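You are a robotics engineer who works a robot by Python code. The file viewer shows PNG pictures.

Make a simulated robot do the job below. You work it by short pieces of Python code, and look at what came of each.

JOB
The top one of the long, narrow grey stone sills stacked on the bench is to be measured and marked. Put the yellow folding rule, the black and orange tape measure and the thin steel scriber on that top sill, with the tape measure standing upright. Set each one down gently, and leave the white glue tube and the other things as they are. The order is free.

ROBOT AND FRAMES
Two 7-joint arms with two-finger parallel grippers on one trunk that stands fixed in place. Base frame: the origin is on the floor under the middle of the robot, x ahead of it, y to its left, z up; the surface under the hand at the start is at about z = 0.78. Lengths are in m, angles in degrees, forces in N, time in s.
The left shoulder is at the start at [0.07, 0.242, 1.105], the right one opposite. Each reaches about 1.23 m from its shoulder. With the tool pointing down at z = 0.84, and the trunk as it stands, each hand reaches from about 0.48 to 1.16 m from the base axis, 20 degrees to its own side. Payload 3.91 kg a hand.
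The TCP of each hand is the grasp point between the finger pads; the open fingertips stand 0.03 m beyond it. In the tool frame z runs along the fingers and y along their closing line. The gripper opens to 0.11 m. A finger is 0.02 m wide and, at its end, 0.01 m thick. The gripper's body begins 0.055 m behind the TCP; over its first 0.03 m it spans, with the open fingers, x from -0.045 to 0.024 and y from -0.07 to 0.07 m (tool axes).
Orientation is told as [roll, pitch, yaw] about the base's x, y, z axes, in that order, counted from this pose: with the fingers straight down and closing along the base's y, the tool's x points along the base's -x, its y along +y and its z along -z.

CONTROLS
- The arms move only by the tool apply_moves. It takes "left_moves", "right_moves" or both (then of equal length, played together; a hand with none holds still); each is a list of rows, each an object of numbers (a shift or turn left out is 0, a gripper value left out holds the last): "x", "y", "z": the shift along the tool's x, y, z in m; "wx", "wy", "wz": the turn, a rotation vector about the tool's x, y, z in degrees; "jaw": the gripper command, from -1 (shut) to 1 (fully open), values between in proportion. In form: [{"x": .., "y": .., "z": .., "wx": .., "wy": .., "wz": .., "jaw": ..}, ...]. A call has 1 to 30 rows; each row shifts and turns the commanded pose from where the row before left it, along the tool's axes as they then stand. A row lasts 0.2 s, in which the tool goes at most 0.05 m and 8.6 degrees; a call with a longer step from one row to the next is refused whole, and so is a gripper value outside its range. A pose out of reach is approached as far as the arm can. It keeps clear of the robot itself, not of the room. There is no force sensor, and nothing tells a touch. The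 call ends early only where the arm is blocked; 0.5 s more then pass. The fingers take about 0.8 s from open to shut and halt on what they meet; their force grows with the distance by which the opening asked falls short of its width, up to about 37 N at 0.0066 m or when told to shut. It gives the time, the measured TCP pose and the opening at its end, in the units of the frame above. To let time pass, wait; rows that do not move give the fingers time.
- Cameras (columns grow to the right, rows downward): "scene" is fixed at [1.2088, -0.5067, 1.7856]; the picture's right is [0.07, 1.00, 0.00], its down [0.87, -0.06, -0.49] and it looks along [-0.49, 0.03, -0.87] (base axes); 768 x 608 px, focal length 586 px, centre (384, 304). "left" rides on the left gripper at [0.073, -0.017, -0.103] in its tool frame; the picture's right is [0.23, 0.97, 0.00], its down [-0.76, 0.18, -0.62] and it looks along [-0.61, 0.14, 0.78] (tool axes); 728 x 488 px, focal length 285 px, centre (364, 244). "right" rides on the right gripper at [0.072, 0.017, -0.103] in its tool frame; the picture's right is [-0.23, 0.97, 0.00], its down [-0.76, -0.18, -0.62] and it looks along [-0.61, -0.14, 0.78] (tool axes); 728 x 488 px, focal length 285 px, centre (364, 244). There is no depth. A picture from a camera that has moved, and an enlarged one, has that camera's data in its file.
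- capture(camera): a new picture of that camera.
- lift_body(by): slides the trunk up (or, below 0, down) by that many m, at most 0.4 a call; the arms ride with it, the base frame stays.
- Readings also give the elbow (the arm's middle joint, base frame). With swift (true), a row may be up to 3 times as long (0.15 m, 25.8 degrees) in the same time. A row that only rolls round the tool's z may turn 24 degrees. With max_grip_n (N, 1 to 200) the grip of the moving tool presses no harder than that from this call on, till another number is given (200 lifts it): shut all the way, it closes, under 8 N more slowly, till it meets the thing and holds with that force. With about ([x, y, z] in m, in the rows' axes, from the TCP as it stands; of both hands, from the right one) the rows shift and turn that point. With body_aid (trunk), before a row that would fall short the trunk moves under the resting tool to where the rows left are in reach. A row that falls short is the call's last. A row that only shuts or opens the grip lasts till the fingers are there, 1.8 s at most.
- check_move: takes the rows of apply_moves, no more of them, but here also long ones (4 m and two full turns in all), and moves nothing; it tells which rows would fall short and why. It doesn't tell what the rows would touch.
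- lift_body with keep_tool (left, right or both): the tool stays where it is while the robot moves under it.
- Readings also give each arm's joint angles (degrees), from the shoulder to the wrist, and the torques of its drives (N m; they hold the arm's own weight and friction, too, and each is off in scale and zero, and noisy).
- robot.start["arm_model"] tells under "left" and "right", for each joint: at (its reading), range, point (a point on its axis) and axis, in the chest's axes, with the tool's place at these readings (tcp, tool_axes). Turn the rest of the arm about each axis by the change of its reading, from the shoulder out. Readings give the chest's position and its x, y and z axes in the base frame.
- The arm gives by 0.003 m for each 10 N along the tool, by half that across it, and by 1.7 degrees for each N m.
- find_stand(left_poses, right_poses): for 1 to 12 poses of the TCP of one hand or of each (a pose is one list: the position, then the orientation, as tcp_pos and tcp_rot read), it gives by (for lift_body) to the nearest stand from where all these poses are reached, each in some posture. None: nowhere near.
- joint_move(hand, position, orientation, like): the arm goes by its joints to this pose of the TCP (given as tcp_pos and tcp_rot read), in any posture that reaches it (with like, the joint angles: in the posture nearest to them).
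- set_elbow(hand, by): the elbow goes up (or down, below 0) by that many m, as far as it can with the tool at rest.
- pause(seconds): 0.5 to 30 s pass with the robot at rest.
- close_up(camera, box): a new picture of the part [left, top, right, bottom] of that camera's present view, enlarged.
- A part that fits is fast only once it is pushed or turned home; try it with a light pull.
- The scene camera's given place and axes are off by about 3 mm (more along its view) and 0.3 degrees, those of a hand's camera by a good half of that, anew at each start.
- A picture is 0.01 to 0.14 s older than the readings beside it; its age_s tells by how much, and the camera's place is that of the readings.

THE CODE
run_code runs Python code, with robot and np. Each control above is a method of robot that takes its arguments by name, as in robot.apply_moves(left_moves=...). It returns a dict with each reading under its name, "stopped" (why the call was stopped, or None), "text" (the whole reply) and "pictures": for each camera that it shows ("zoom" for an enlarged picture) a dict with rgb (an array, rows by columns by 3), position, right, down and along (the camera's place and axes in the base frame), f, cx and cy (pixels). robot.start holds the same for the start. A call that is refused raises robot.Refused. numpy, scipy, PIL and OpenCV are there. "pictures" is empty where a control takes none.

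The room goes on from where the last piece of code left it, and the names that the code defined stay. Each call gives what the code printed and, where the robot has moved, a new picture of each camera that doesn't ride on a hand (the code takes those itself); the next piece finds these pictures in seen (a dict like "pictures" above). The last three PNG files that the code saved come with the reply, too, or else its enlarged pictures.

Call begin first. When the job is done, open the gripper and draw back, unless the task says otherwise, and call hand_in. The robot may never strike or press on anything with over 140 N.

Request:
begin()

```text
The code runs in /workdir/runs/start0.
time: 0.0
left_tcp_pos: [0.7017, -0.1184, 1.0598]
left_tcp_rot: [0.0, 0.1, 0.0]
left_gripper_width: 0.1102
left_joint angles: [81.6, 12.9, -63.3, 99.0, 84.8, -115.4, 82.9]
left_joint torques: [47.0, 3.05, 9.31, 4.39, -0.48, -0.09, -0.47]
left_elbow: [0.6014, 0.3312, 1.0435]
right_tcp_pos: [0.6136, -0.642, 1.1471]
right_tcp_rot: [0.0, 0.0, 0.1]
right_gripper_width: 0.1098
right_joint angles: [-2.7, 111.0, 11.7, 103.2, 112.1, -92.9, 16.5]
right_joint torques: [13.56, 52.35, 22.23, -7.56, -0.29, 0.17, -0.12]
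right_elbow: [0.1129, -0.7426, 1.3045]
trunk travel left (down, up): [-0.55, 0.39]
chest position: [0.0089, -0.0046, 1.1031]
chest axes: [[1.0, 0.0004, -0.0083], [-0.0004, 1.0, 0.0046], [0.0083, -0.0046, 1.0]]
at 0 s; pictures: scene
```

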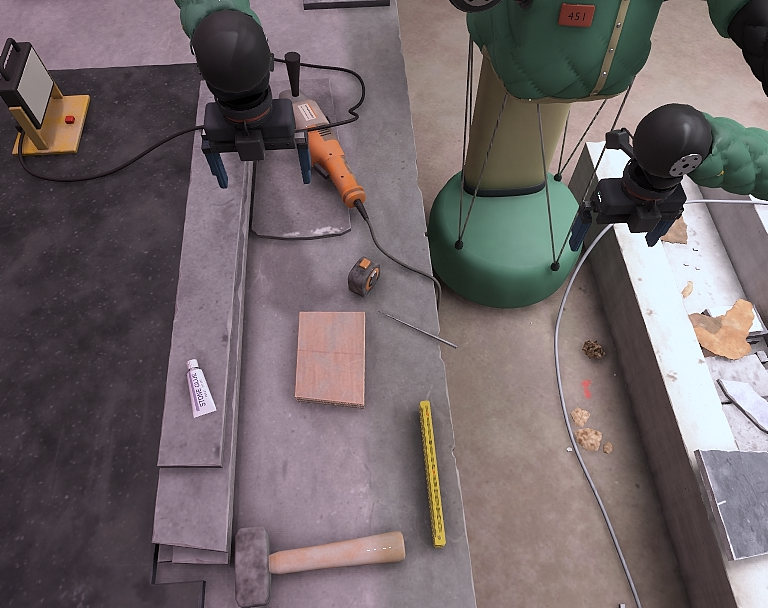

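```python
import numpy as np, json
from PIL import Image
print(robot.start.keys())
print({k:v for k,v in robot.start.items() if k not in('pictures','text')})
def save(p,name): Image.fromarray(p['rgb']).save(name)
l=robot.capture(camera='left'); r=robot.capture(camera='right')
save(l['pictures']['left'],'l.png'); save(r['pictures']['right'],'r.png')
z=robot.close_up(camera='scene',box=[280,230,500,404]); save(z['pictures']['zoom'],'z.png')
print({k:v for k,v in z['pictures']['zoom'].items() if k!='rgb'}, z['pictures']['zoom']['rgb'].shape)
print(z['text'])
```

```text
dict_keys(['stopped', 'text', 'time', 'left_tcp_pos', 'left_tcp_rot', 'left_gripper_width', 'left_joint angles', 'left_joint torques', 'left_elbow', 'right_tcp_pos', 'right_tcp_rot', 'right_gripper_width', 'right_joint angles', 'right_joint torques', 'right_elbow', 'trunk travel left (down, up)', 'chest position', 'chest axes', 'pictures', 'arm_model'])
{'stopped': None, 'time': 0.0, 'left_tcp_pos': [0.7017, -0.1184, 1.0598], 'left_tcp_rot': [0.0, 0.1, 0.0], 'left_gripper_width': 0.1102, 'left_joint angles': [81.6, 12.9, -63.3, 99.0, 84.8, -115.4, 82.9], 'left_joint torques': [47.0, 3.05, 9.31, 4.39, -0.48, -0.09, -0.47], 'left_elbow': [0.6014, 0.3312, 1.0435], 'right_tcp_pos': [0.6136, -0.642, 1.1471], 'right_tcp_rot': [0.0, 0.0, 0.1], 'right_gripper_width': 0.1098, 'right_joint angles': [-2.7, 111.0, 11.7, 103.2, 112.1, -92.9, 16.5], 'right_joint torques': [13.56, 52.35, 22.23, -7.56, -0.29, 0.17, -0.12], 'right_elbow': [0.1129, -0.7426, 1.3045], 'trunk travel left (down, up)': [-0.55, 0.39], 'chest position': [0.0089, -0.0046, 1.1031], 'chest axes': [[1.0, 0.0004, -0.0083], [-0.0004, 1.0, 0.0046], [0.0083, -0.0046, 1.0]], 'arm_model': {'left': {'at': [81.62, 12.88, -63.29, 99.01, 84.79, -115.4, 82.95], 'range':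 [[-66.0, 170.0], [-23.0, 147.0], [-147.0, 147.0], [2.0, 144.0], [-164.0, 164.0], [-115.0, 115.0], [-172.0, 172.0]], 'point': [[0.0608, 0.161, 0.0005], [0.0608, 0.2476, 0.0001], [0.2174, 0.2837, -0.0218], [0.5926, 0.3356, -0.0573], [0.6462, 0.1961, 0.0102], [0.6818, -0.1071, 0.1588], [0.6826, -0.1075, 0.1038]], 'axis': [[0.0, -1.0, 0.0046], [0.1375, 0.0046, 0.9905], [-0.9656, -0.2223, 0.1351], [-0.0236, -0.4423, -0.8966], [-0.1047, 0.893, -0.4378], [-0.9923, -0.1234, -0.0144], [-0.0155, 0.0081, 0.9998]], 'slides': [False, False, False, False, False, False, False], 'tcp': [0.6847, -0.1086, -0.0312], 'tool_axes': [[-0.9999, -0.0007, -0.0155], [-0.0005, 1.0, -0.0081], [0.0155, -0.0081, -0.9998]]}, 'right': {'at': [-2.72, 111.01, 11.69, 103.22, 112.09, -92.9, 16.48], 'range': [[-66.0, 170.0], [-23.0, 147.0], [-147.0, 147.0], [2.0, 144.0], [-164.0, 164.0], [-115.0, 115.0], [-172.0, 172.0]], 'point': [[0.0608, -0.1507, 0.002], [0.0608, -0.2374, 0.0024], [0.063, -0.3886, 0.0612], [0.1049, -0.7386, 0.204], [0.2666, -0.7262, 0.2285], [0.5913, -0.6297, 0.25], [0.5922, -0.6302, 0.1951]], 'axis': [[0.0, -1.0, 0.0046], [-0.9992, 0.0002, 0.0391], [0.014, -0.9319, 0.3625], [-0.1667, 0.3553, 0.9198], [0.9566, 0.2844, 0.0635], [0.2842, -0.9587, 0.0129], [0.0161, -0.0087, -0.9998]], 'slides': [False, False, False, False, False, False, False], 'tcp': [0.5944, -0.6313, 0.0601], 'tool_axes': [[-0.9999, -0.0008, -0.0161], [-0.0007, 1.0, -0.0087], [0.0161, -0.0087, -0.9998]]}}}
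{'position': array([ 1.2088, -0.5067,  1.7856]), 'right': array([0.0686, 0.9976, 0.    ]), 'down': array([ 0.8688, -0.0597, -0.4915]), 'along': array([-0.4904,  0.0337, -0.8709]), 'f': 2047.2, 'cx': 363.1, 'cy': 258.6, 'age_s': 0.036} (608, 768, 3)
3.49 times; it has an f, cx and cy of its own
at 0 s; pictures: l.png, r.png, z.png
```

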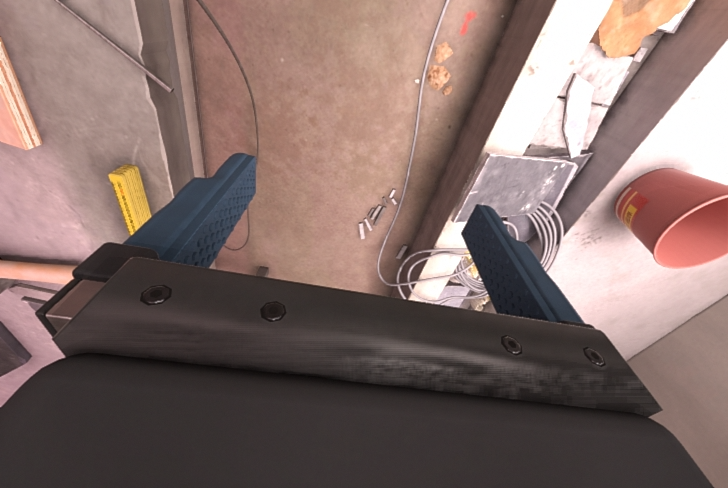

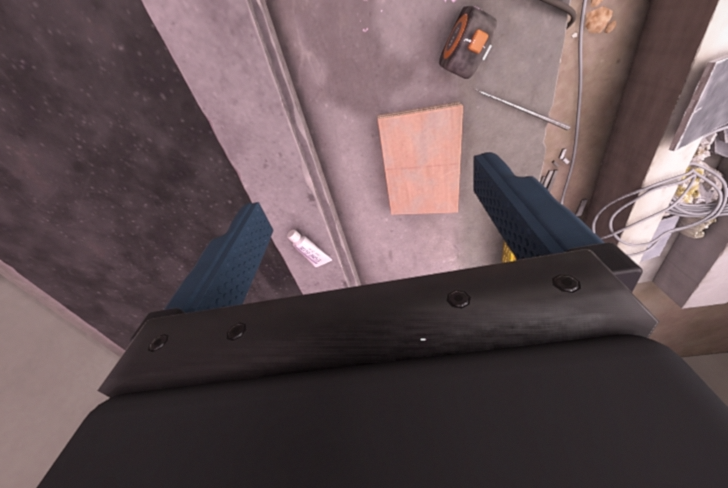

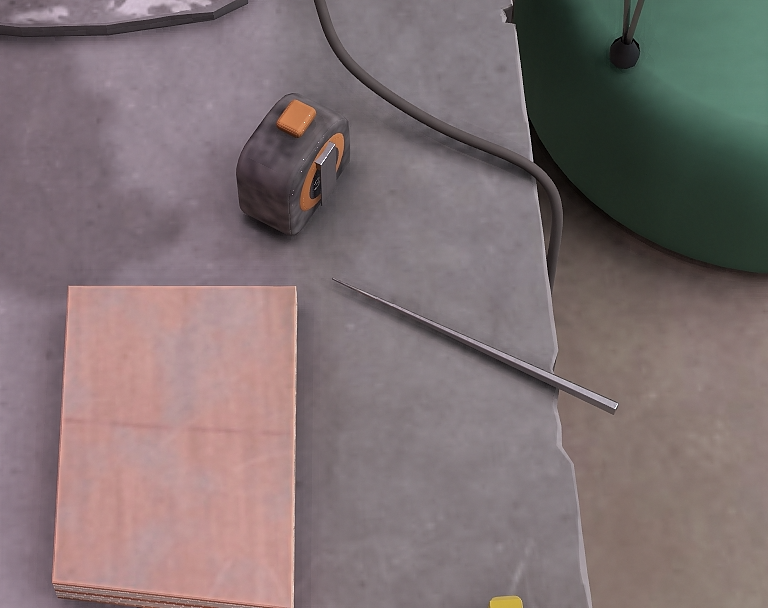

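```python
from scipy.spatial.transform import Rotation as Rot
P0={'scene':robot.start['pictures']['scene'],'left':l['pictures']['left'],'right':r['pictures']['right'],'zA':z['pictures']['zoom']}
def ray(p,u,v):
    d=np.array(p['right'])*(u-p['cx'])/p['f']+np.array(p['down'])*(v-p['cy'])/p['f']+np.array(p['along'])
    return np.array(p['position'],float), d/np.linalg.norm(d)
def onz(p,u,v,z):
    o,d=ray(p,u,v); return o+d*(z-o[2])/d[2]
def proj(p,X):
    d=np.array(X)-np.array(p['position']); a=d@np.array(p['along'])
    return np.array([p['cx']+p['f']*(d@np.array(p['right']))/a, p['cy']+p['f']*(d@np.array(p['down']))/a])
def tri(*obs):
    A=np.zeros((3,3));b=np.zeros(3);rs=[]
    for p,u,v in obs:
        o,d=ray(p,u,v);M=np.eye(3)-np.outer(d,d);A+=M;b+=M@o;rs.append((o,M))
    X=np.linalg.solve(A,b); return X,[round(float(np.linalg.norm(M@(X-o))),4) for o,M in rs]
np.set_printoptions(precision=4,suppress=True)
z=robot.close_up(camera='scene',box=[110,330,350,600]); save(z['pictures']['zoom'],'z1.png');P0['zB']=z['pictures']['zoom']
z=robot.close_up(camera='scene',box=[340,380,540,570]); save(z['pictures']['zoom'],'z2.png');P0['zC']=z['pictures']['zoom']
z=robot.close_up(camera='scene',box=[110,40,410,340]); save(z['pictures']['zoom'],'z3.png');P0['zD']=z['pictures']['zoom']
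print(tri((P0['zA'],333,279),(P0['right'],479,91)))
print(tri((P0['zA'],617,406),(P0['right'],569,127),(P0['left'],171,90)))
print(tri((P0['zA'],68,286),(P0['right'],378,116)))
print(tri((P0['zA'],296,286),(P0['right'],462,104)))
print(tri((P0['zA'],296,116),(P0['right'],479,41)))
print(tri((P0['scene'],192,361),(P0['right'],292,233)))
```

```text
(array([ 0.6604, -0.4836,  0.7927]), [0.0024, 0.0024])
(array([ 0.7464, -0.3397,  0.787 ]), [0.0017, 0.0012, 0.0012])
(array([ 0.6588, -0.6306,  0.7982]), [0.0009, 0.0009])
(array([ 0.6693, -0.507 ,  0.8011]), [0.0006, 0.0006])
(array([ 0.5917, -0.5009,  0.8523]), [0.0, 0.0])
(array([ 0.7841, -0.8022,  0.8745]), [0.0007, 0.0007])
at 0 s; pictures: z1.png, z2.png, z3.png
```

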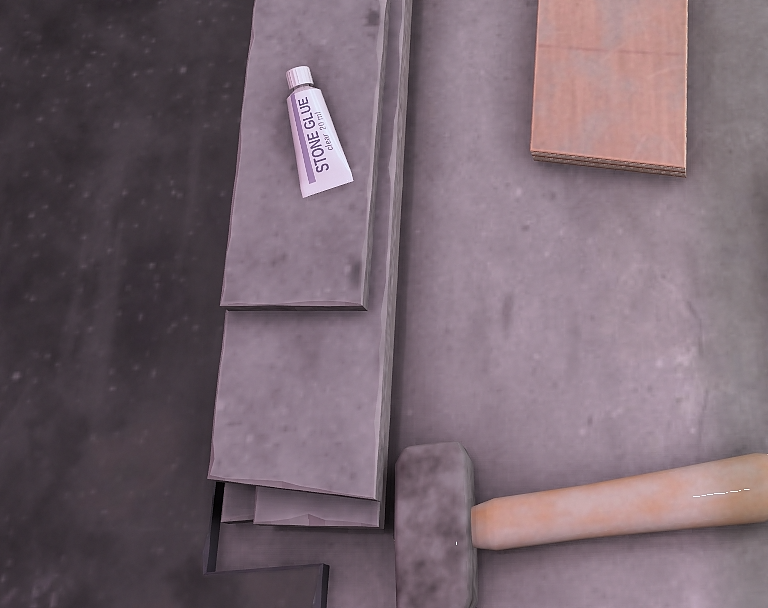

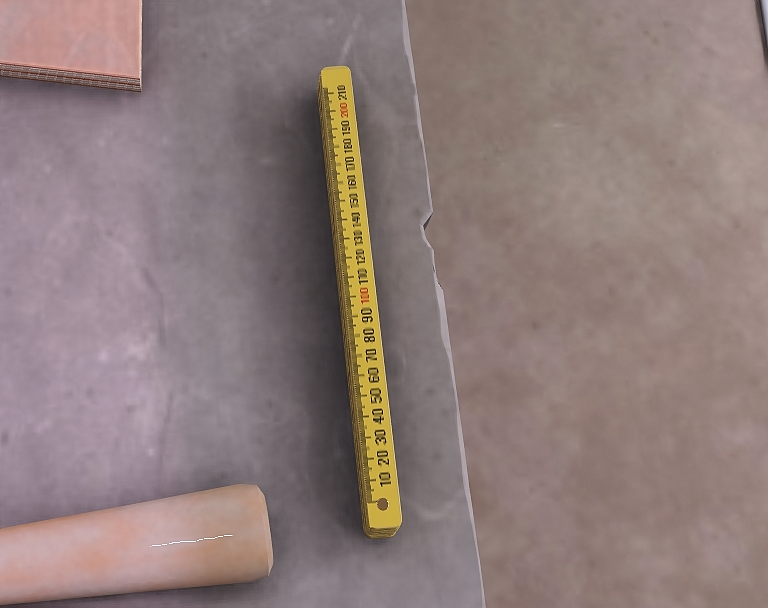

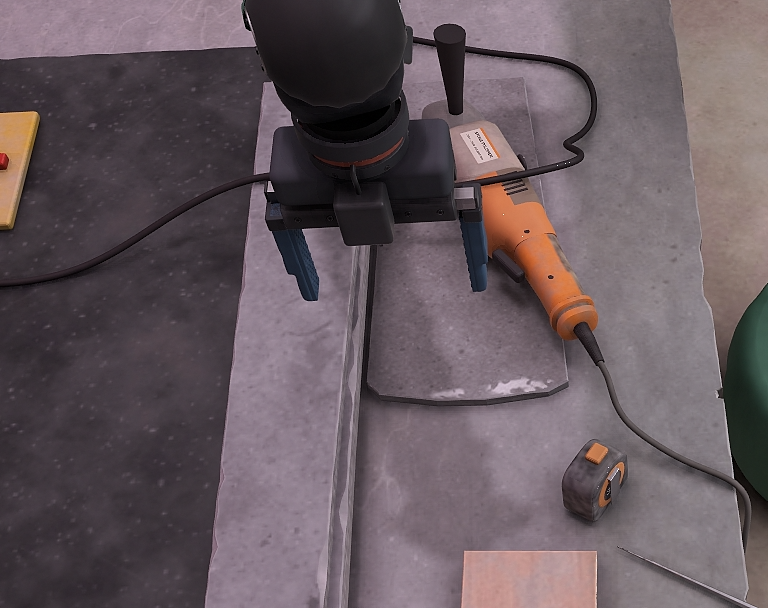

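```python
R0=np.diag([-1.,1,-1])
def Rof(rpy): return Rot.from_euler('xyz',rpy,degrees=True).as_matrix()@R0
def rpyof(R): return Rot.from_matrix(R@R0).as_euler('xyz',degrees=True)
S={'last':robot.start}
CMD={h:[np.array(robot.start[h+'_tcp_pos']),Rof(robot.start[h+'_tcp_rot'])] for h in('left','right')}
def mkrows(h,pos,rpy=None,step=0.03,ang=6,ease=True,frm=None):
    p0,Ra=frm if frm is not None else CMD[h]
    Rb=Ra if rpy is None else Rof(rpy); pos=np.array(pos,float)
    rv=Rot.from_matrix(Ra.T@Rb).as_rotvec()
    n=max(np.linalg.norm(pos-p0)/step,np.degrees(np.linalg.norm(rv))/ang,1e-6)
    if ease and n>1.5:
        m=int(np.ceil(n))+2; w=np.ones(m); w[0]=w[-1]=0.33; w[1]=w[-2]=0.67
    else:
        m=int(np.ceil(n)); w=np.ones(m)
    s=np.concatenate([[0],np.cumsum(w)/w.sum()])
    rows=[]
    for a,b in zip(s[:-1],s[1:]):
        Rk=Ra@Rot.from_rotvec(rv*a).as_matrix()
        d=Rk.T@((pos-p0)*(b-a)); t=np.degrees(rv*(b-a))
        rows.append(dict(x=float(d[0]),y=float(d[1]),z=float(d[2]),wx=float(t[0]),wy=float(t[1]),wz=float(t[2])))
    return rows,[pos,Rb]
def show(o,h='right'):
    print('t',o['time'],h,'pos',o[h+'_tcp_pos'],'rot',o[h+'_tcp_rot'],'w',o[h+'_gripper_width'],'elb',o[h+'_elbow'],'stop',o['stopped'])
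    print('   q',o[h+'_joint angles'],'tq',o[h+'_joint torques'])
def goto(pos,rpy=None,h='right',step=0.03,ang=6,ease=True,quiet=False,**kw):
    rows,end=mkrows(h,pos,rpy,step,ang,ease)
    for i in range(0,len(rows),30):
        o=robot.apply_moves(**{h+'_moves':rows[i:i+30]},**kw); S['last']=o
        if o['stopped']:
            print('STOPPED',o['text']); CMD[h]=[np.array(o[h+'_tcp_pos']),Rof(o[h+'_tcp_rot'])]; raise RuntimeError('stopped')
    CMD[h]=end
    if not quiet: show(o,h)
    return o
def chk(pos,rpy=None,h='right'):
    rows,end=mkrows(h,pos,rpy,0.1,15,False)
    o=robot.check_move(**{h+'_moves':rows}); print(o['text']); return o
def jaw(width=None,h='right',val=None,**kw):
    v=val if val is not None else float(np.clip(width/0.11*2-1,-1,1))
    o=robot.apply_moves(**{h+'_moves':[{'jaw':v}]},**kw); S['last']=o; show(o,h); return o
def cap(cam,name=None):
    p=robot.capture(camera=cam)['pictures'][cam]
    if name: save(p,name+'.png'); P0[name]=p
    return p
def zoom(cam,box,name=None):
    p=robot.close_up(camera=cam,box=[int(b) for b in box])['pictures']['zoom']
    if name: save(p,name+'.png'); P0[name]=p
    return p
chk([0.45,-0.78,1.10],[0,0,0])
goto([0.45,-0.78,1.10],[0,0,0])
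cap('right','r1')
```

```text
every row is in reach
t 3.4 right pos [0.4475, -0.7803, 1.1023] rot [0.1, 0.1, 0.1] w 0.1098 elb [-0.0601, -0.7357, 1.2968] stop None
   q [41.6, 117.4, -39.5, 107.7, 110.6, -88.6, -0.6] tq [3.87, 41.62, 23.42, -5.81, -0.37, 0.31, 0.06]
at 3 s; pictures: scene, r1.png
```

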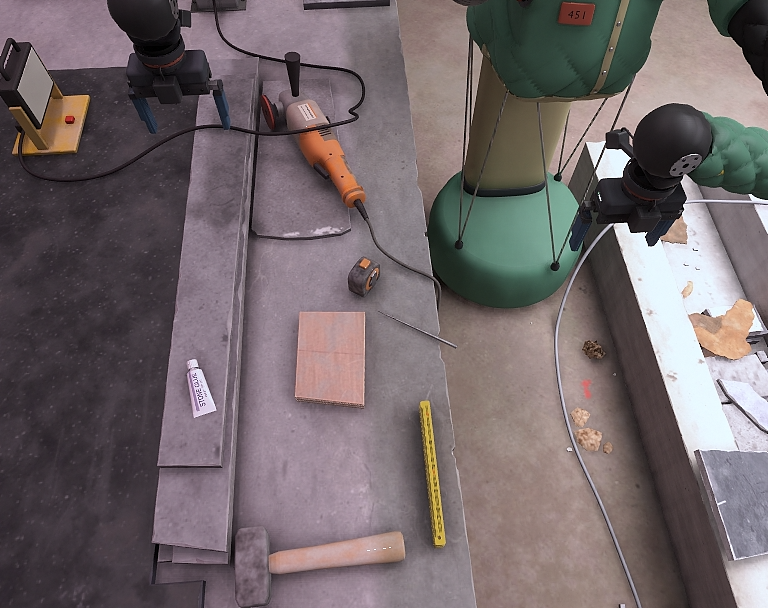

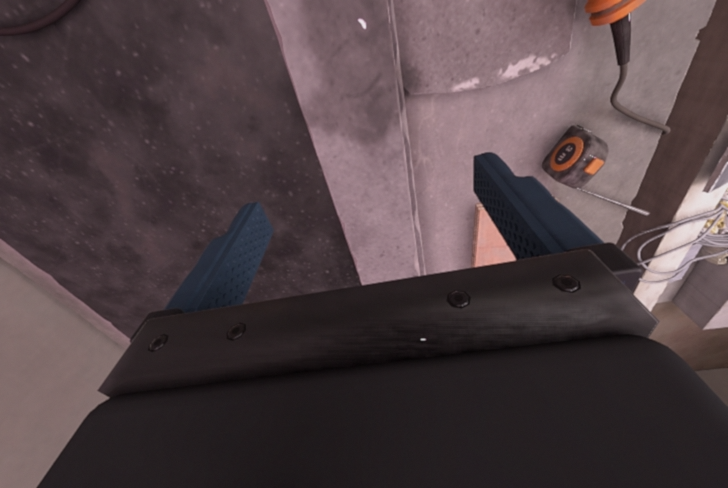

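```python
P0['s1']=seen['scene']
zoom('scene',[140,40,320,220],'zE')
goto([0.80,-0.72,1.05],[0,0,0])
cap('right','r2')
zoom('right',[150,0,450,300],'r2z')
```

```text
t 7.8 right pos [0.7991, -0.7193, 1.0516] rot [0.1, 0.1, 0.1] w 0.1098 elb [0.2912, -0.6826, 1.3304] stop None
   q [-38.4, 124.2, 23.1, 74.9, 121.0, -78.5, -0.1] tq [26.39, 38.94, 19.25, -11.34, -0.42, 0.04, 0.02]
at 8 s; pictures: scene, zE.png, r2.png, r2z.png
```

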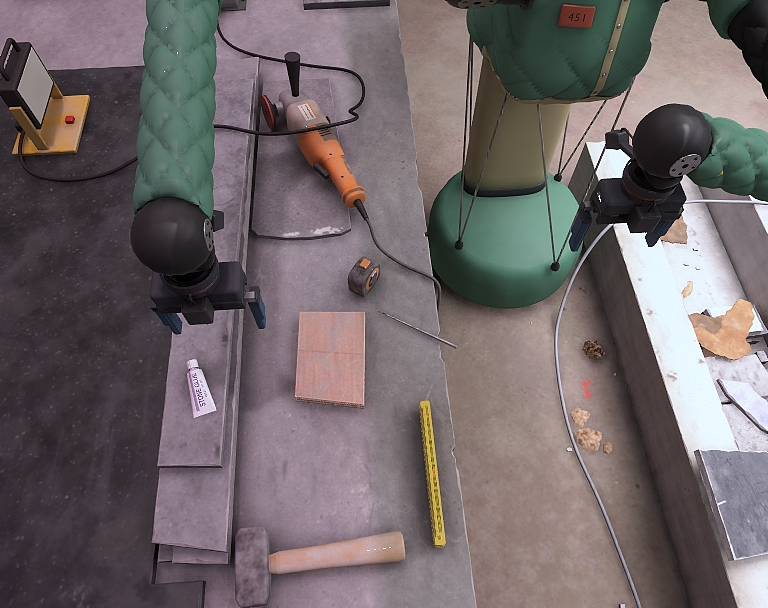

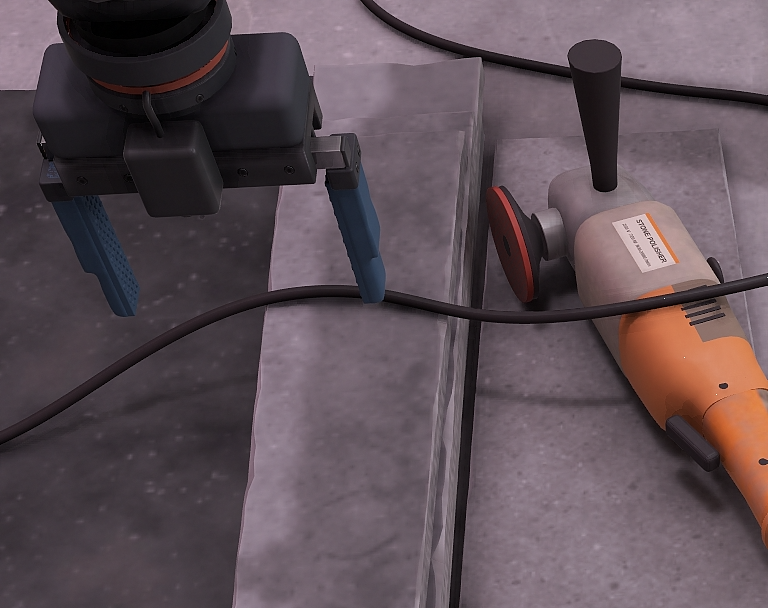

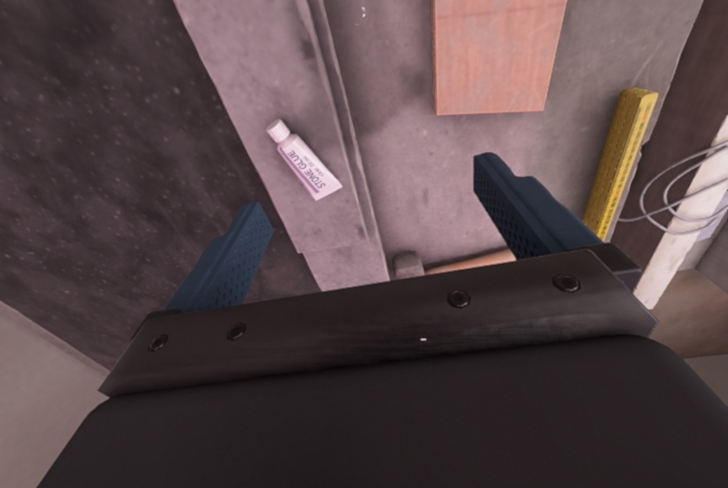

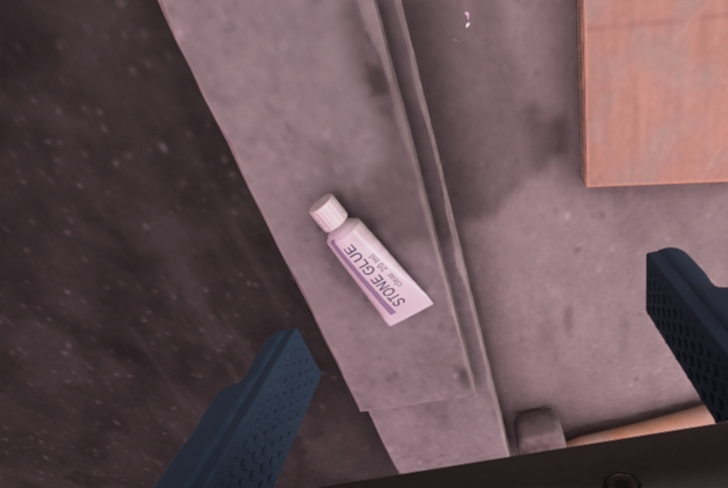

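```python
print('sill corner',tri((P0['zB'],220,305),(P0['r2z'],360,411)))
print('tube corner',tri((P0['zB'],303,197),(P0['r2z'],390,326)))
print('tube corner',tri((P0['zB'],353,181),(P0['r2z'],433,304)))
print('mark',tri((P0['zB'],373,17),(P0['r2z'],376,79)))
print('mark2',tri((P0['zB'],355,270),(P0['r2z'],462,378)))
print('ply',tri((P0['zB'],531,150),(P0['r2z'],587,186)))
print('rule',tri((P0['zC'],351,68),(P0['r2'],658,93)))
# top-down rectified views
import cv2
def ortho(p,z,x0,x1,y0,y1,res=0.001):
    xs=np.arange(x0,x1,res);ys=np.arange(y0,y1,res)
    X,Y=np.meshgrid(xs,ys,indexing='ij');D=np.stack([X,Y,np.full_like(X,z)],-1)-np.array(p['position'])
    a=D@np.array(p['along']);u=p['cx']+p['f']*(D@np.array(p['right']))/a;v=p['cy']+p['f']*(D@np.array(p['down']))/a
    return cv2.remap(p['rgb'],(u-0.5).astype('f4'),(v-0.5).astype('f4'),cv2.INTER_LINEAR)
def grid(im,x0,x1,y0,y1,res,g=0.05):
    im=im.copy()
    for x in np.arange(np.ceil(x0/g)*g,x1,g):
        i=int(round((x-x0)/res)); cv2.line(im,(0,i),(12,i),(0,255,0),1); cv2.putText(im,'%.2f'%x,(13,i+4),0,0.35,(0,255,0),1)
        for y in np.arange(np.ceil(y0/g)*g,y1,g):
            cv2.circle(im,(int(round((y-y0)/res)),i),1,(0,255,0),-1)
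    for y in np.arange(np.ceil(y0/g)*g,y1,g):
        j=int(round((y-y0)/res)); cv2.line(im,(j,0),(j,12),(0,255,0),1); cv2.putText(im,'%.2f'%y,(j-18,24),0,0.35,(0,255,0),1)
    return im
box=(0.1,1.0,-0.95,-0.65)
ims=[grid(ortho(P0[k],0.865,*box),*box,0.001) for k in('s1','right','r1','r2')]
Image.fromarray(np.hstack(ims)).save('o.png')
```

```text
sill corner (array([ 0.9519, -0.8477,  0.8553]), [0.0002, 0.0002])
tube corner (array([ 0.8781, -0.7954,  0.8585]), [0.0002, 0.0002])
tube corner (array([ 0.8683, -0.7601,  0.8582]), [0.0002, 0.0002])
mark (array([ 0.7348, -0.7541,  0.8579]), [0.0003, 0.0003])
mark2 (array([ 0.9348, -0.7543,  0.8595]), [0.0005, 0.0005])
ply (array([ 0.831 , -0.6381,  0.8004]), [0.0002, 0.0002])
rule (array([ 0.86  , -0.403 ,  0.8106]), [0.0003, 0.0003])
at 8 s; pictures: o.png
```

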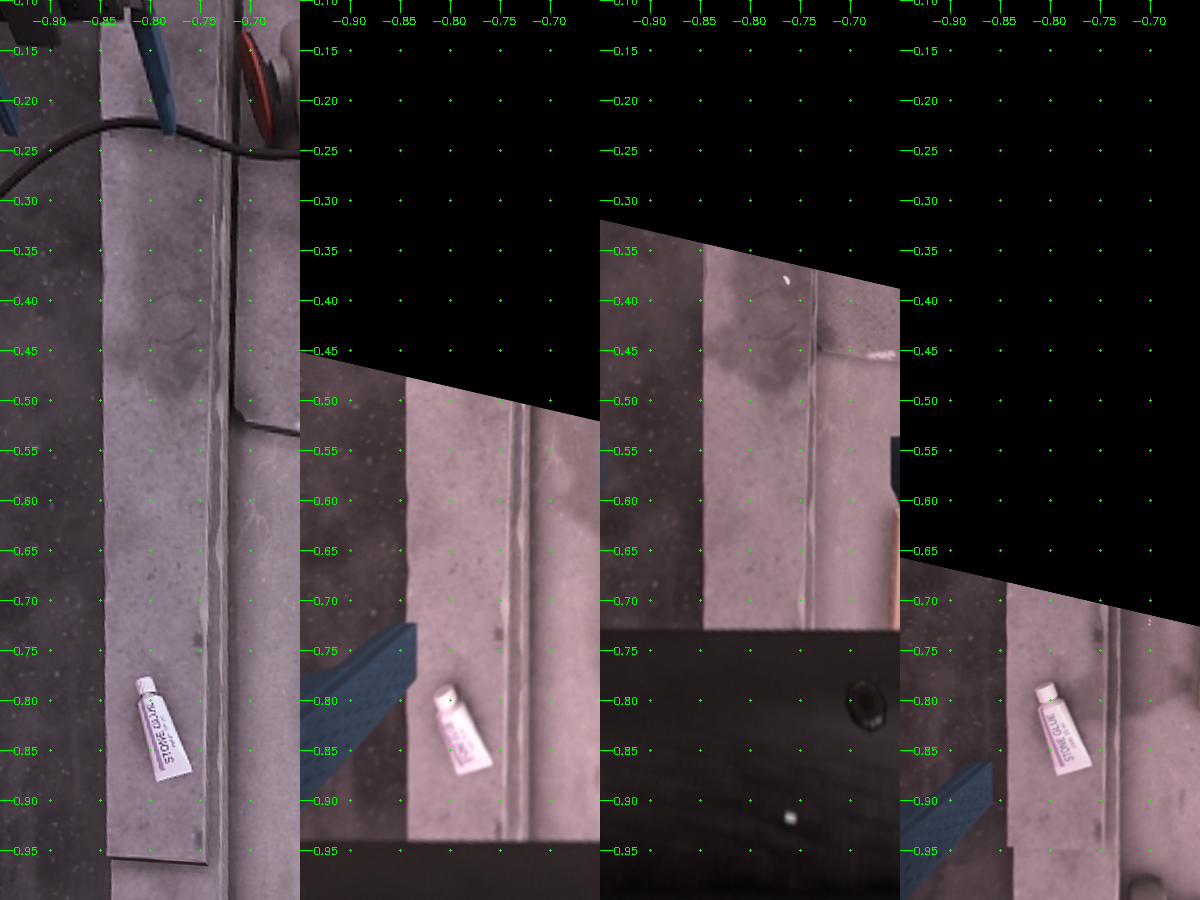

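```python
goto([0.62,-0.47,1.0],[0,0,0])
cap('right','r3')
zoom('right',[200,0,560,240],'r3z')
goto([0.70,-0.42,0.95],[0,0,0])
cap('right','r4')
```

```text
t 11.4 right pos [0.6189, -0.4699, 1.0028] rot [0.1, 0.1, 0.1] w 0.1098 elb [0.196, -0.7078, 1.3524] stop None
   q [-19.7, 119.9, 14.8, 119.4, 111.5, -70.3, 34.7] tq [17.62, 38.76, 18.98, -8.52, -0.22, 0.12, 0.11]
t 13.1 right pos [0.7011, -0.4178, 0.9521] rot [0.1, 0.2, 0.1] w 0.1098 elb [0.3072, -0.6513, 1.3707] stop None
   q [-36.2, 129.5, 23.1, 111.9, 114.0, -61.7, 36.1] tq [24.09, 26.78, 18.08, -8.61, -0.38, 0.08, -0.05]
at 13 s; pictures: scene, r3.png, r3z.png, r4.png
```

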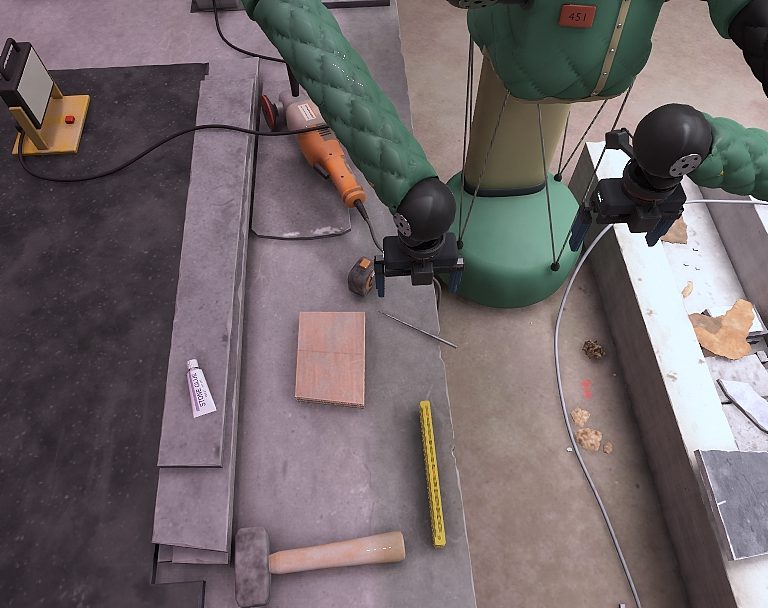

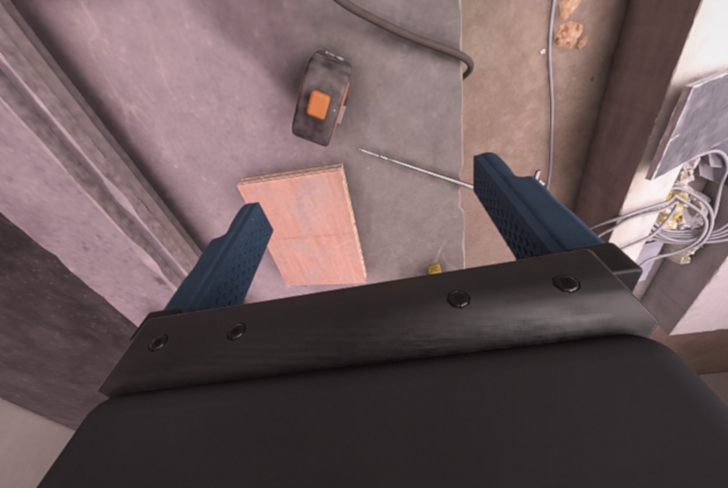

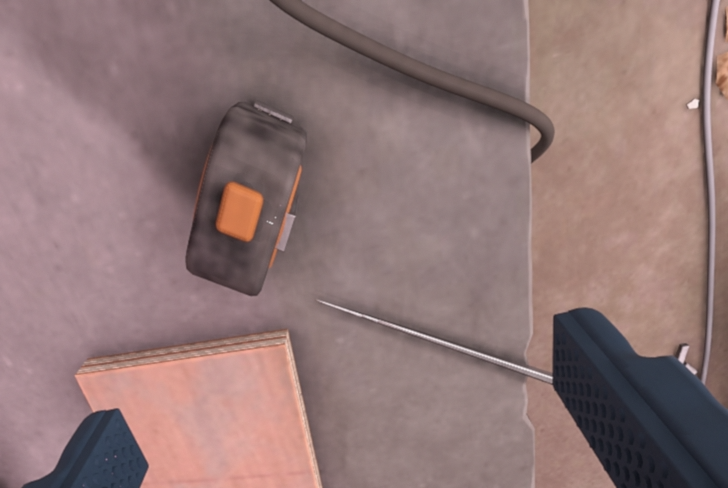

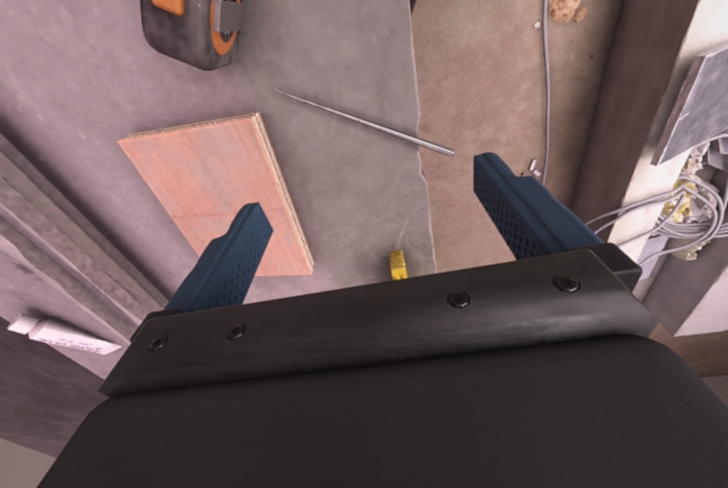

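```python
zoom('right',[260,50,470,190],'r4z')
zoom('scene',[365,280,475,367],'zF')
zoom('left',[20,0,220,134],'l1z')
print(tri((P0['zA'],333,279),(P0['r3z'],317,300),(P0['r4'],274,90)))
print(tri((P0['zA'],617,406),(P0['r4'],454,153),(P0['left'],171,90)))
print(tri((P0['zA'],296,116),(P0['r3z'],239,212),(P0['right'],479,41)))
```

```text
(array([ 0.6579, -0.4856,  0.7859]), [0.0001, 0.0001, 0.0002])
(array([ 0.7468, -0.3394,  0.7883]), [0.0014, 0.0006, 0.0008])
(array([ 0.592 , -0.5009,  0.8526]), [0.0001, 0.0004, 0.0003])
at 13 s; pictures: r4z.png, zF.png, l1z.png
```

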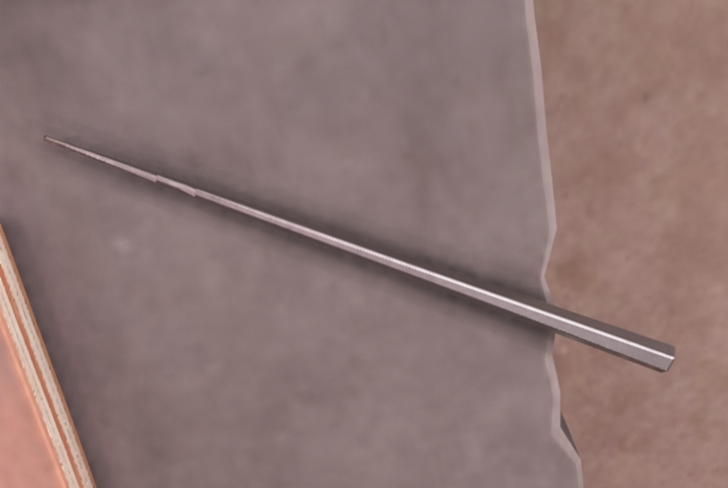

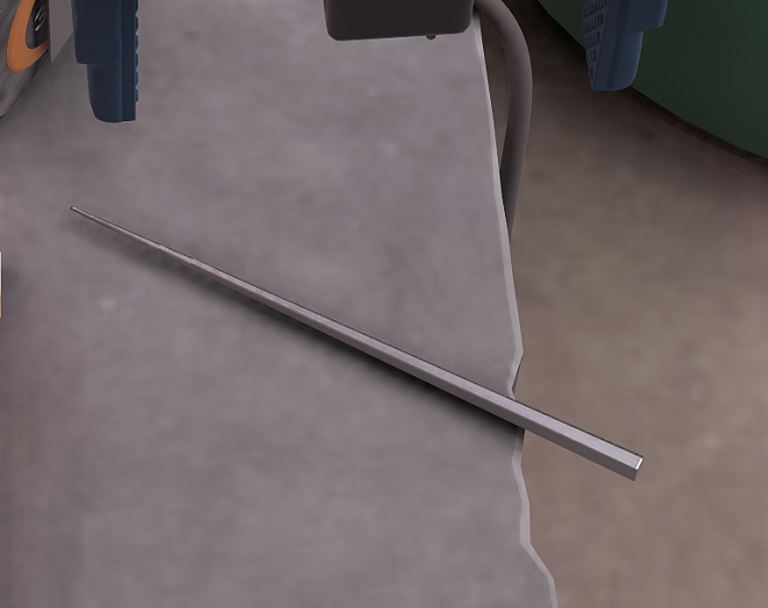

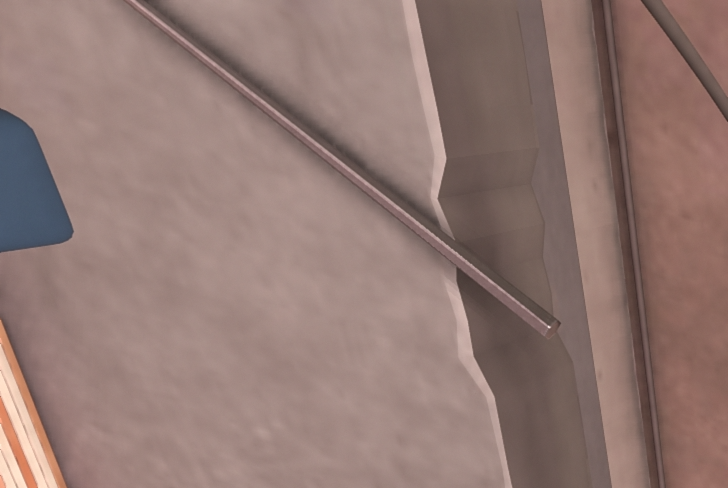

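```python
def feat(im,s1=1.5,s2=8):
    g=im.astype('f4').mean(2); return cv2.GaussianBlur(g,(0,0),s1)-cv2.GaussianBlur(g,(0,0),s2)
def planez(pa,pb,box,zs,res=0.0005,sh=8):
    out=[]
    x0,x1,y0,y1=box;m=sh*res
    for zz in zs:
        a=feat(ortho(pa,zz,x0,x1,y0,y1,res));b=feat(ortho(pb,zz,x0-m,x1+m,y0-m,y1+m,res))
        k=10
        c=cv2.matchTemplate(b[k:-k,k:-k],a[k:-k,k:-k],cv2.TM_CCOEFF_NORMED)
        i,j=np.unravel_index(c.argmax(),c.shape)
        out.append((round(zz,4),round(float(c[sh,sh]),2),round(float(c.max()),2),(i-sh)*res*1000,(j-sh)*res*1000))
    for o in out: print(o)
planez(P0['r3z'],P0['r4z'],(0.64,0.685,-0.44,-0.385),np.arange(0.774,0.792,0.002))
print()
planez(P0['zF'],P0['r4z'],(0.64,0.685,-0.44,-0.385),np.arange(0.774,0.792,0.002))
print(tri((P0['zF'],522,355),(P0['r4z'],555,232),(P0['l1z'],446,160)))
print(tri((P0['zF'],638,467),(P0['r4z'],671,358),(P0['l1z'],553,328)))
print(tri((P0['zF'],71,208),(P0['r4z'],45,138),(P0['r3z'],317,300)))
print(tri((P0['zF'],107,303),(P0['r4z'],121,245)))
```

```text
(np.float64(0.774), 0.18, 0.19, np.float64(0.0), np.float64(-1.5))
(np.float64(0.776), 0.21, 0.22, np.float64(0.0), np.float64(-1.0))
(np.float64(0.778), 0.23, 0.25, np.float64(0.5), np.float64(-0.5))
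(np.float64(0.78), 0.24, 0.28, np.float64(1.0), np.float64(-0.5))
(np.float64(0.782), 0.24, 0.3, np.float64(1.0), np.float64(0.0))
(np.float64(0.784), 0.23, 0.3, np.float64(1.5), np.float64(0.5))
(np.float64(0.786), 0.2, 0.29, np.float64(1.5), np.float64(0.5))
(np.float64(0.788), 0.16, 0.27, np.float64(2.0), np.float64(1.0))
(np.float64(0.79), 0.12, 0.24, np.float64(2.0), np.float64(1.5))
(np.float64(0.792), 0.08, 0.21, np.float64(2.5), np.float64(1.5))

(np.float64(0.774), -0.07, 0.1, np.float64(4.0), np.float64(-2.5))
(np.float64(0.776), -0.01, 0.18, np.float64(4.0), np.float64(-2.0))
(np.float64(0.778), 0.05, 0.21, np.float64(3.5), np.float64(-1.5))
(np.float64(0.78), 0.1, 0.25, np.float64(2.5), np.float64(-1.5))
(np.float64(0.782), 0.15, 0.25, np.float64(1.5), np.float64(-1.5))
(np.float64(0.784), 0.18, 0.22, np.float64(1.0), np.float64(-1.0))
(np.float64(0.786), 0.18, 0.18, np.float64(0.0), np.float64(-1.0))
(np.float64(0.788), 0.15, 0.22, np.float64(4.0), np.float64(-4.0))
(np.float64(0.79), 0.11, 0.24, np.float64(4.0), np.float64(-3.0))
(np.float64(0.792), 0.12, 0.22, np.float64(4.0), np.float64(0.5))
(array([ 0.7084, -0.3662,  0.7802]), [0.0012, 0.0008, 0.0009])
(array([ 0.7473, -0.3395,  0.7863]), [0.0009, 0.0004, 0.0006])
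(array([ 0.6576, -0.4859,  0.7862]), [0.0001, 0.0002, 0.0003])
(array([ 0.6858, -0.4782,  0.7819]), [0.0003, 0.0003])
at 13 s; pictures: none, as the robot has not moved
```

```python
tip=np.array([0.6576,-0.4859,0.786]);end=np.array([0.7472,-0.3395,0.786]);d=(end-tip)/np.linalg.norm(end-tip)
yaw=np.degrees(np.arctan2(d[1],d[0]));G=tip+d*0.100;print(yaw,G,np.linalg.norm(end-tip))
jaw(0.03)
chk([G[0],G[1],0.86],[0,0,yaw])
goto([G[0],G[1],0.93],[0,0,yaw])
goto([G[0],G[1],0.845],[0,0,yaw],step=0.02)
cap('right','r5');zoom('scene',[365,275,475,362],'zG');zoom('left',[0,0,220,147],'l2z')
```

```text
58.532456631434975 [ 0.7098 -0.4006  0.786 ] 0.17164241899950022
t 14.0 right pos [0.6995, -0.4194, 0.9514] rot [0.2, 0.2, 0.1] w 0.0304 elb [0.3067, -0.6494, 1.3693] stop None
   q [-36.3, 129.5, 23.2, 111.7, 114.2, -61.8, 35.9] tq [25.9, 29.39, 19.87, -7.58, -0.24, 0.41, 0.15]
every row is in reach
t 16.8 right pos [0.7082, -0.3989, 0.9313] rot [0.1, 0.3, 58.5] w 0.0304 elb [0.3265, -0.6619, 1.3342] stop None
   q [-43.0, 127.2, 30.9, 111.6, 109.2, -64.6, -18.2] tq [24.5, 25.56, 19.93, -6.36, -0.47, 0.18, 0.15]
t 18.8 right pos [0.7102, -0.4008, 0.8479] rot [0.1, 0.3, 58.5] w 0.0304 elb [0.3589, -0.6558, 1.3072] stop None
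   q [-49.8, 128.4, 29.2, 111.1, 104.6, -57.5, -16.1] tq [25.37, 21.41, 19.26, -5.94, -0.19, 0.42, -0.04]
at 19 s; pictures: scene, r5.png, zG.png, l2z.png
```

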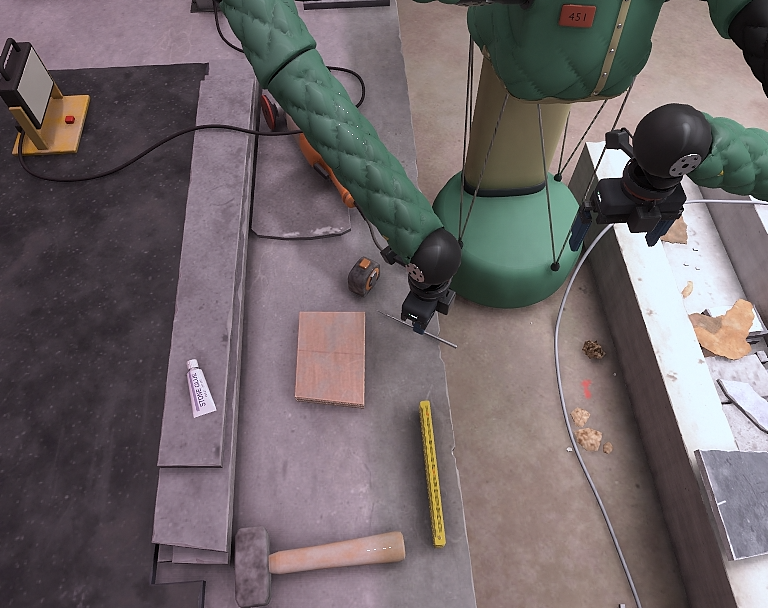

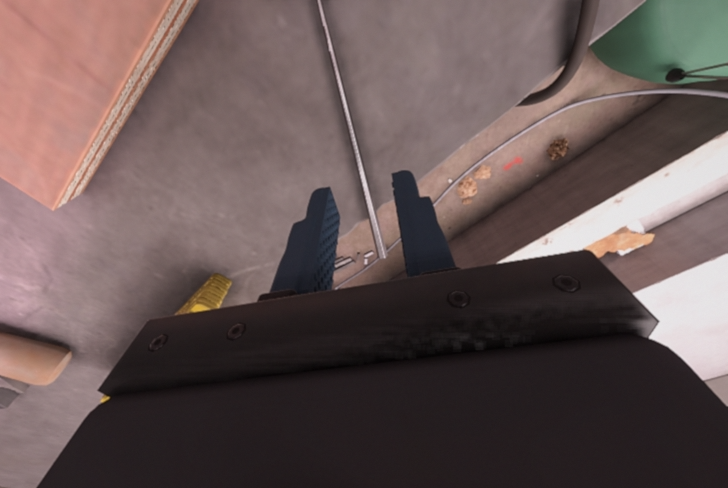

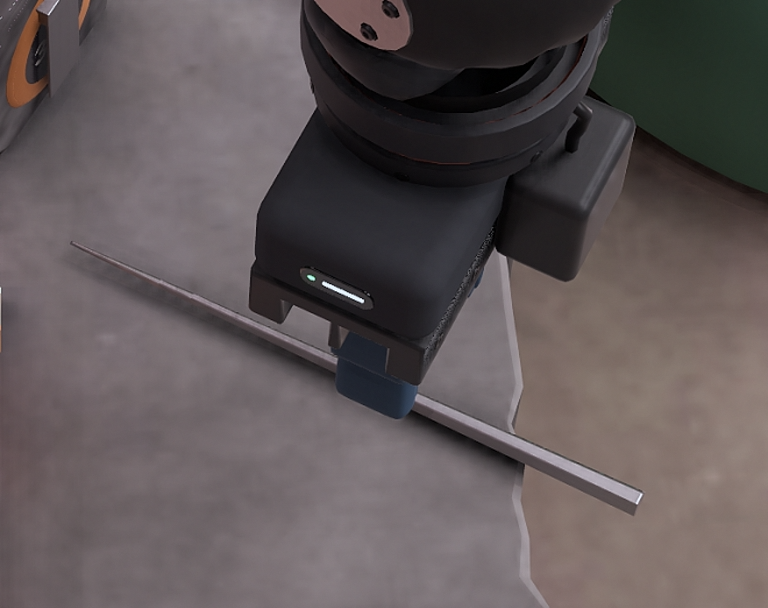

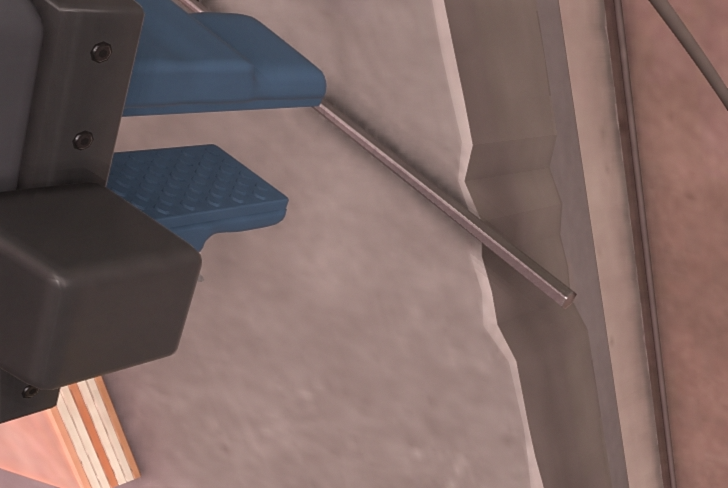

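```python
def tool(o=None,h='right'):
    o=o or S['last']; return np.array(o[h+'_tcp_pos']),Rof(o[h+'_tcp_rot'])
p,R=tool()
for uv in[(320,0),(350,140),(383,256)]:
    X=onz(P0['r5'],*uv,0.786);print(X,R.T@(X-p))
for sx in(-.01,.01):
  for sy in(-.0152,.0152):
    X=p+R@np.array([sx,sy,0.03]);print(sx,sy,proj(P0['r5'],X),proj(P0['l2z'],X),proj(P0['zG'],X))
print(tri((P0['r5'],383,256),(P0['zG'],638,501),(P0['l2z'],569,298)))
goto([G[0],G[1],0.822],step=0.01)
zoom('right',[270,110,470,244],'r6z');zoom('scene',[380,295,470,366],'zG');zoom('left',[30,0,190,107],'l3z')
```

```text
[ 0.6668 -0.4703  0.786 ] [0.0816 0.0006 0.0623]
[ 0.7015 -0.4189  0.786 ] [ 0.0197 -0.0022  0.062 ]
[ 0.747  -0.3408  0.786 ] [-0.0706 -0.0001  0.0615]
-0.01 -0.0152 [338.8662 217.5135] [296.7952 203.5547] [409.5203 398.8736]
-0.01 0.0152 [393.0432 206.7334] [325.1984 117.1445] [458.7744 308.6837]
0.01 -0.0152 [327.9031 185.5507] [221.0216 148.3309] [341.5765 367.4989]
0.01 0.0152 [386.4009 172.8787] [246.5764  56.3201] [391.4464 278.0513]
(array([ 0.7471, -0.3398,  0.7858]), [0.0008, 0.0012, 0.0006])
t 20.3 right pos [0.708, -0.3989, 0.8253] rot [0.1, 0.3, 58.5] w 0.0304 elb [0.3675, -0.6501, 1.2962] stop None
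   q [-51.8, 129.0, 28.9, 110.8, 103.5, -55.6, -15.3] tq [27.44, 22.58, 20.59, -5.56, -0.34, 0.2, -0.05]
at 20 s; pictures: scene, r6z.png, zG.png, l3z.png
```

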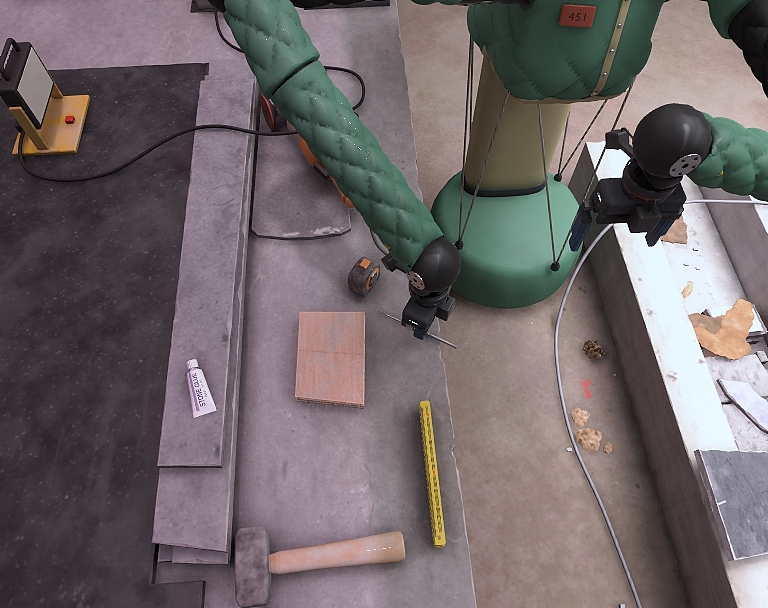

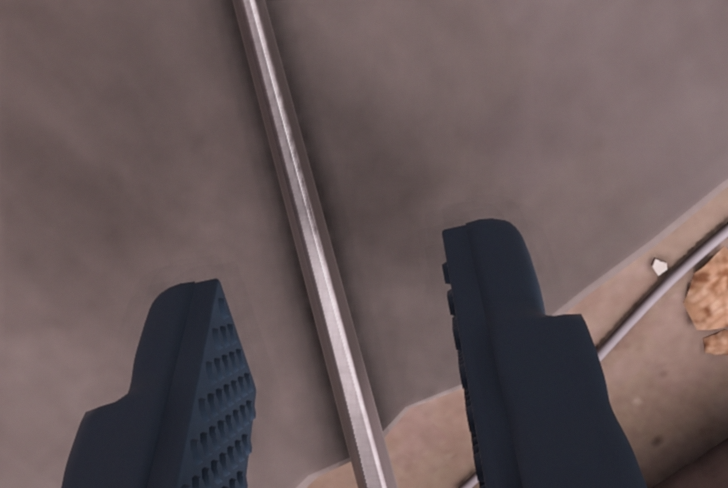

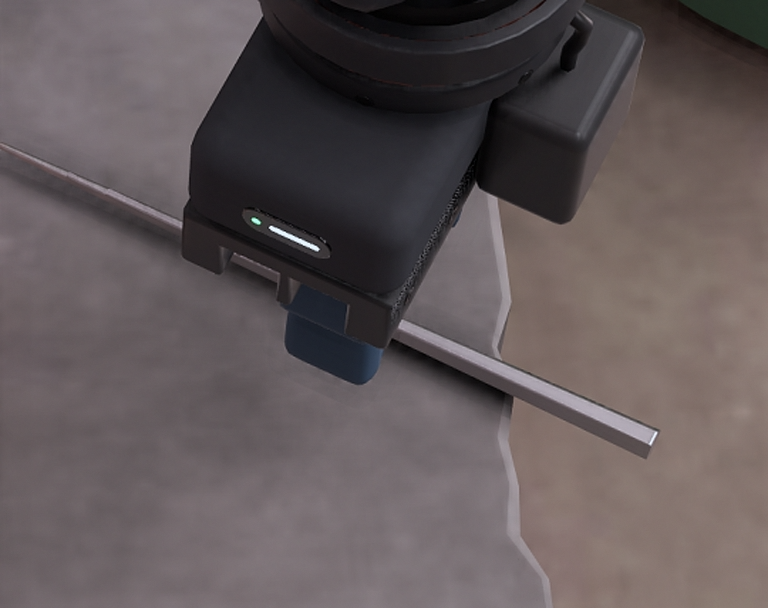

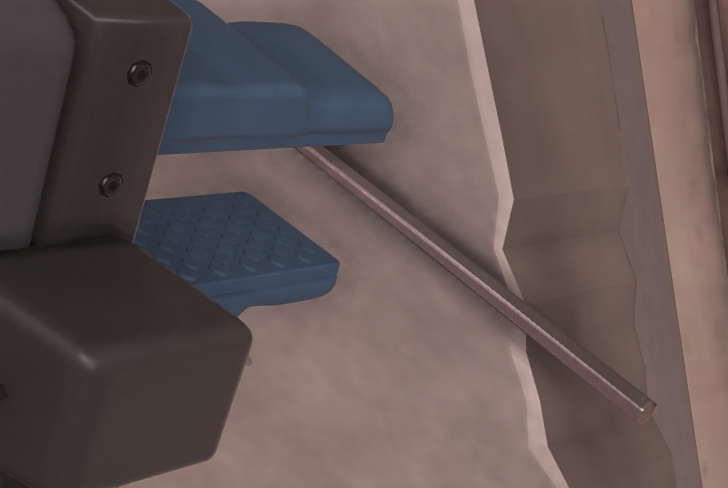

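```python
p,R=tool()
for uv in[(250,0),(308,230),(374,487)]:
    X=onz(P0['r6z'],*uv,0.786);print(X,R.T@(X-p))
for zc in(0.817,0.814,0.812,0.8105):
    goto([G[0]+0.001,G[1]-0.0007,zc],step=0.005)
zoom('right',[270,110,470,244],'r6z');zoom('scene',[380,295,470,366],'zG');zoom('left',[30,0,190,107],'l3z')
```

```text
[ 0.6879 -0.4365  0.786 ] [ 0.0423 -0.0025  0.0395]
[ 0.7051 -0.4094  0.786 ] [ 0.0103 -0.0031  0.0393]
[ 0.7313 -0.3679  0.786 ] [-0.0388 -0.0037  0.0391]
t 21.0 right pos [0.7104, -0.3992, 0.819] rot [0.1, 0.3, 58.4] w 0.0304 elb [0.3728, -0.6522, 1.2945] stop None
   q [-52.4, 129.2, 28.9, 110.5, 103.3, -55.2, -15.3] tq [25.76, 19.59, 17.87, -6.09, -0.43, 0.3, -0.08]
t 21.4 right pos [0.7086, -0.3994, 0.8159] rot [0.0, 0.3, 58.5] w 0.0304 elb [0.3719, -0.6509, 1.2952] stop None
   q [-52.6, 129.1, 28.8, 110.6, 103.1, -55.0, -15.2] tq [27.62, 22.32, 19.23, -3.81, -0.51, 0.37, 0.09]
t 22.0 right pos [0.7079, -0.4001, 0.8152] rot [0.0, 0.3, 58.5] w 0.0304 elb [0.3753, -0.6505, 1.2933] stop None
   q [-52.6, 129.1, 28.7, 110.7, 102.9, -54.8, -15.2] tq [27.66, 21.17, 19.04, -3.49, -0.3, 0.36, -0.09]
t 22.4 right pos [0.7081, -0.3983, 0.8145] rot [0.0, 0.3, 58.5] w 0.0304 elb [0.3753, -0.6505, 1.2933] stop None
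   q [-52.7, 129.1, 28.7, 110.6, 102.9, -54.8, -15.1] tq [26.69, 20.11, 19.06, -5.1, -0.38, 0.29, -0.11]
at 22 s; pictures: scene, r6z.png, zG.png, l3z.png
```

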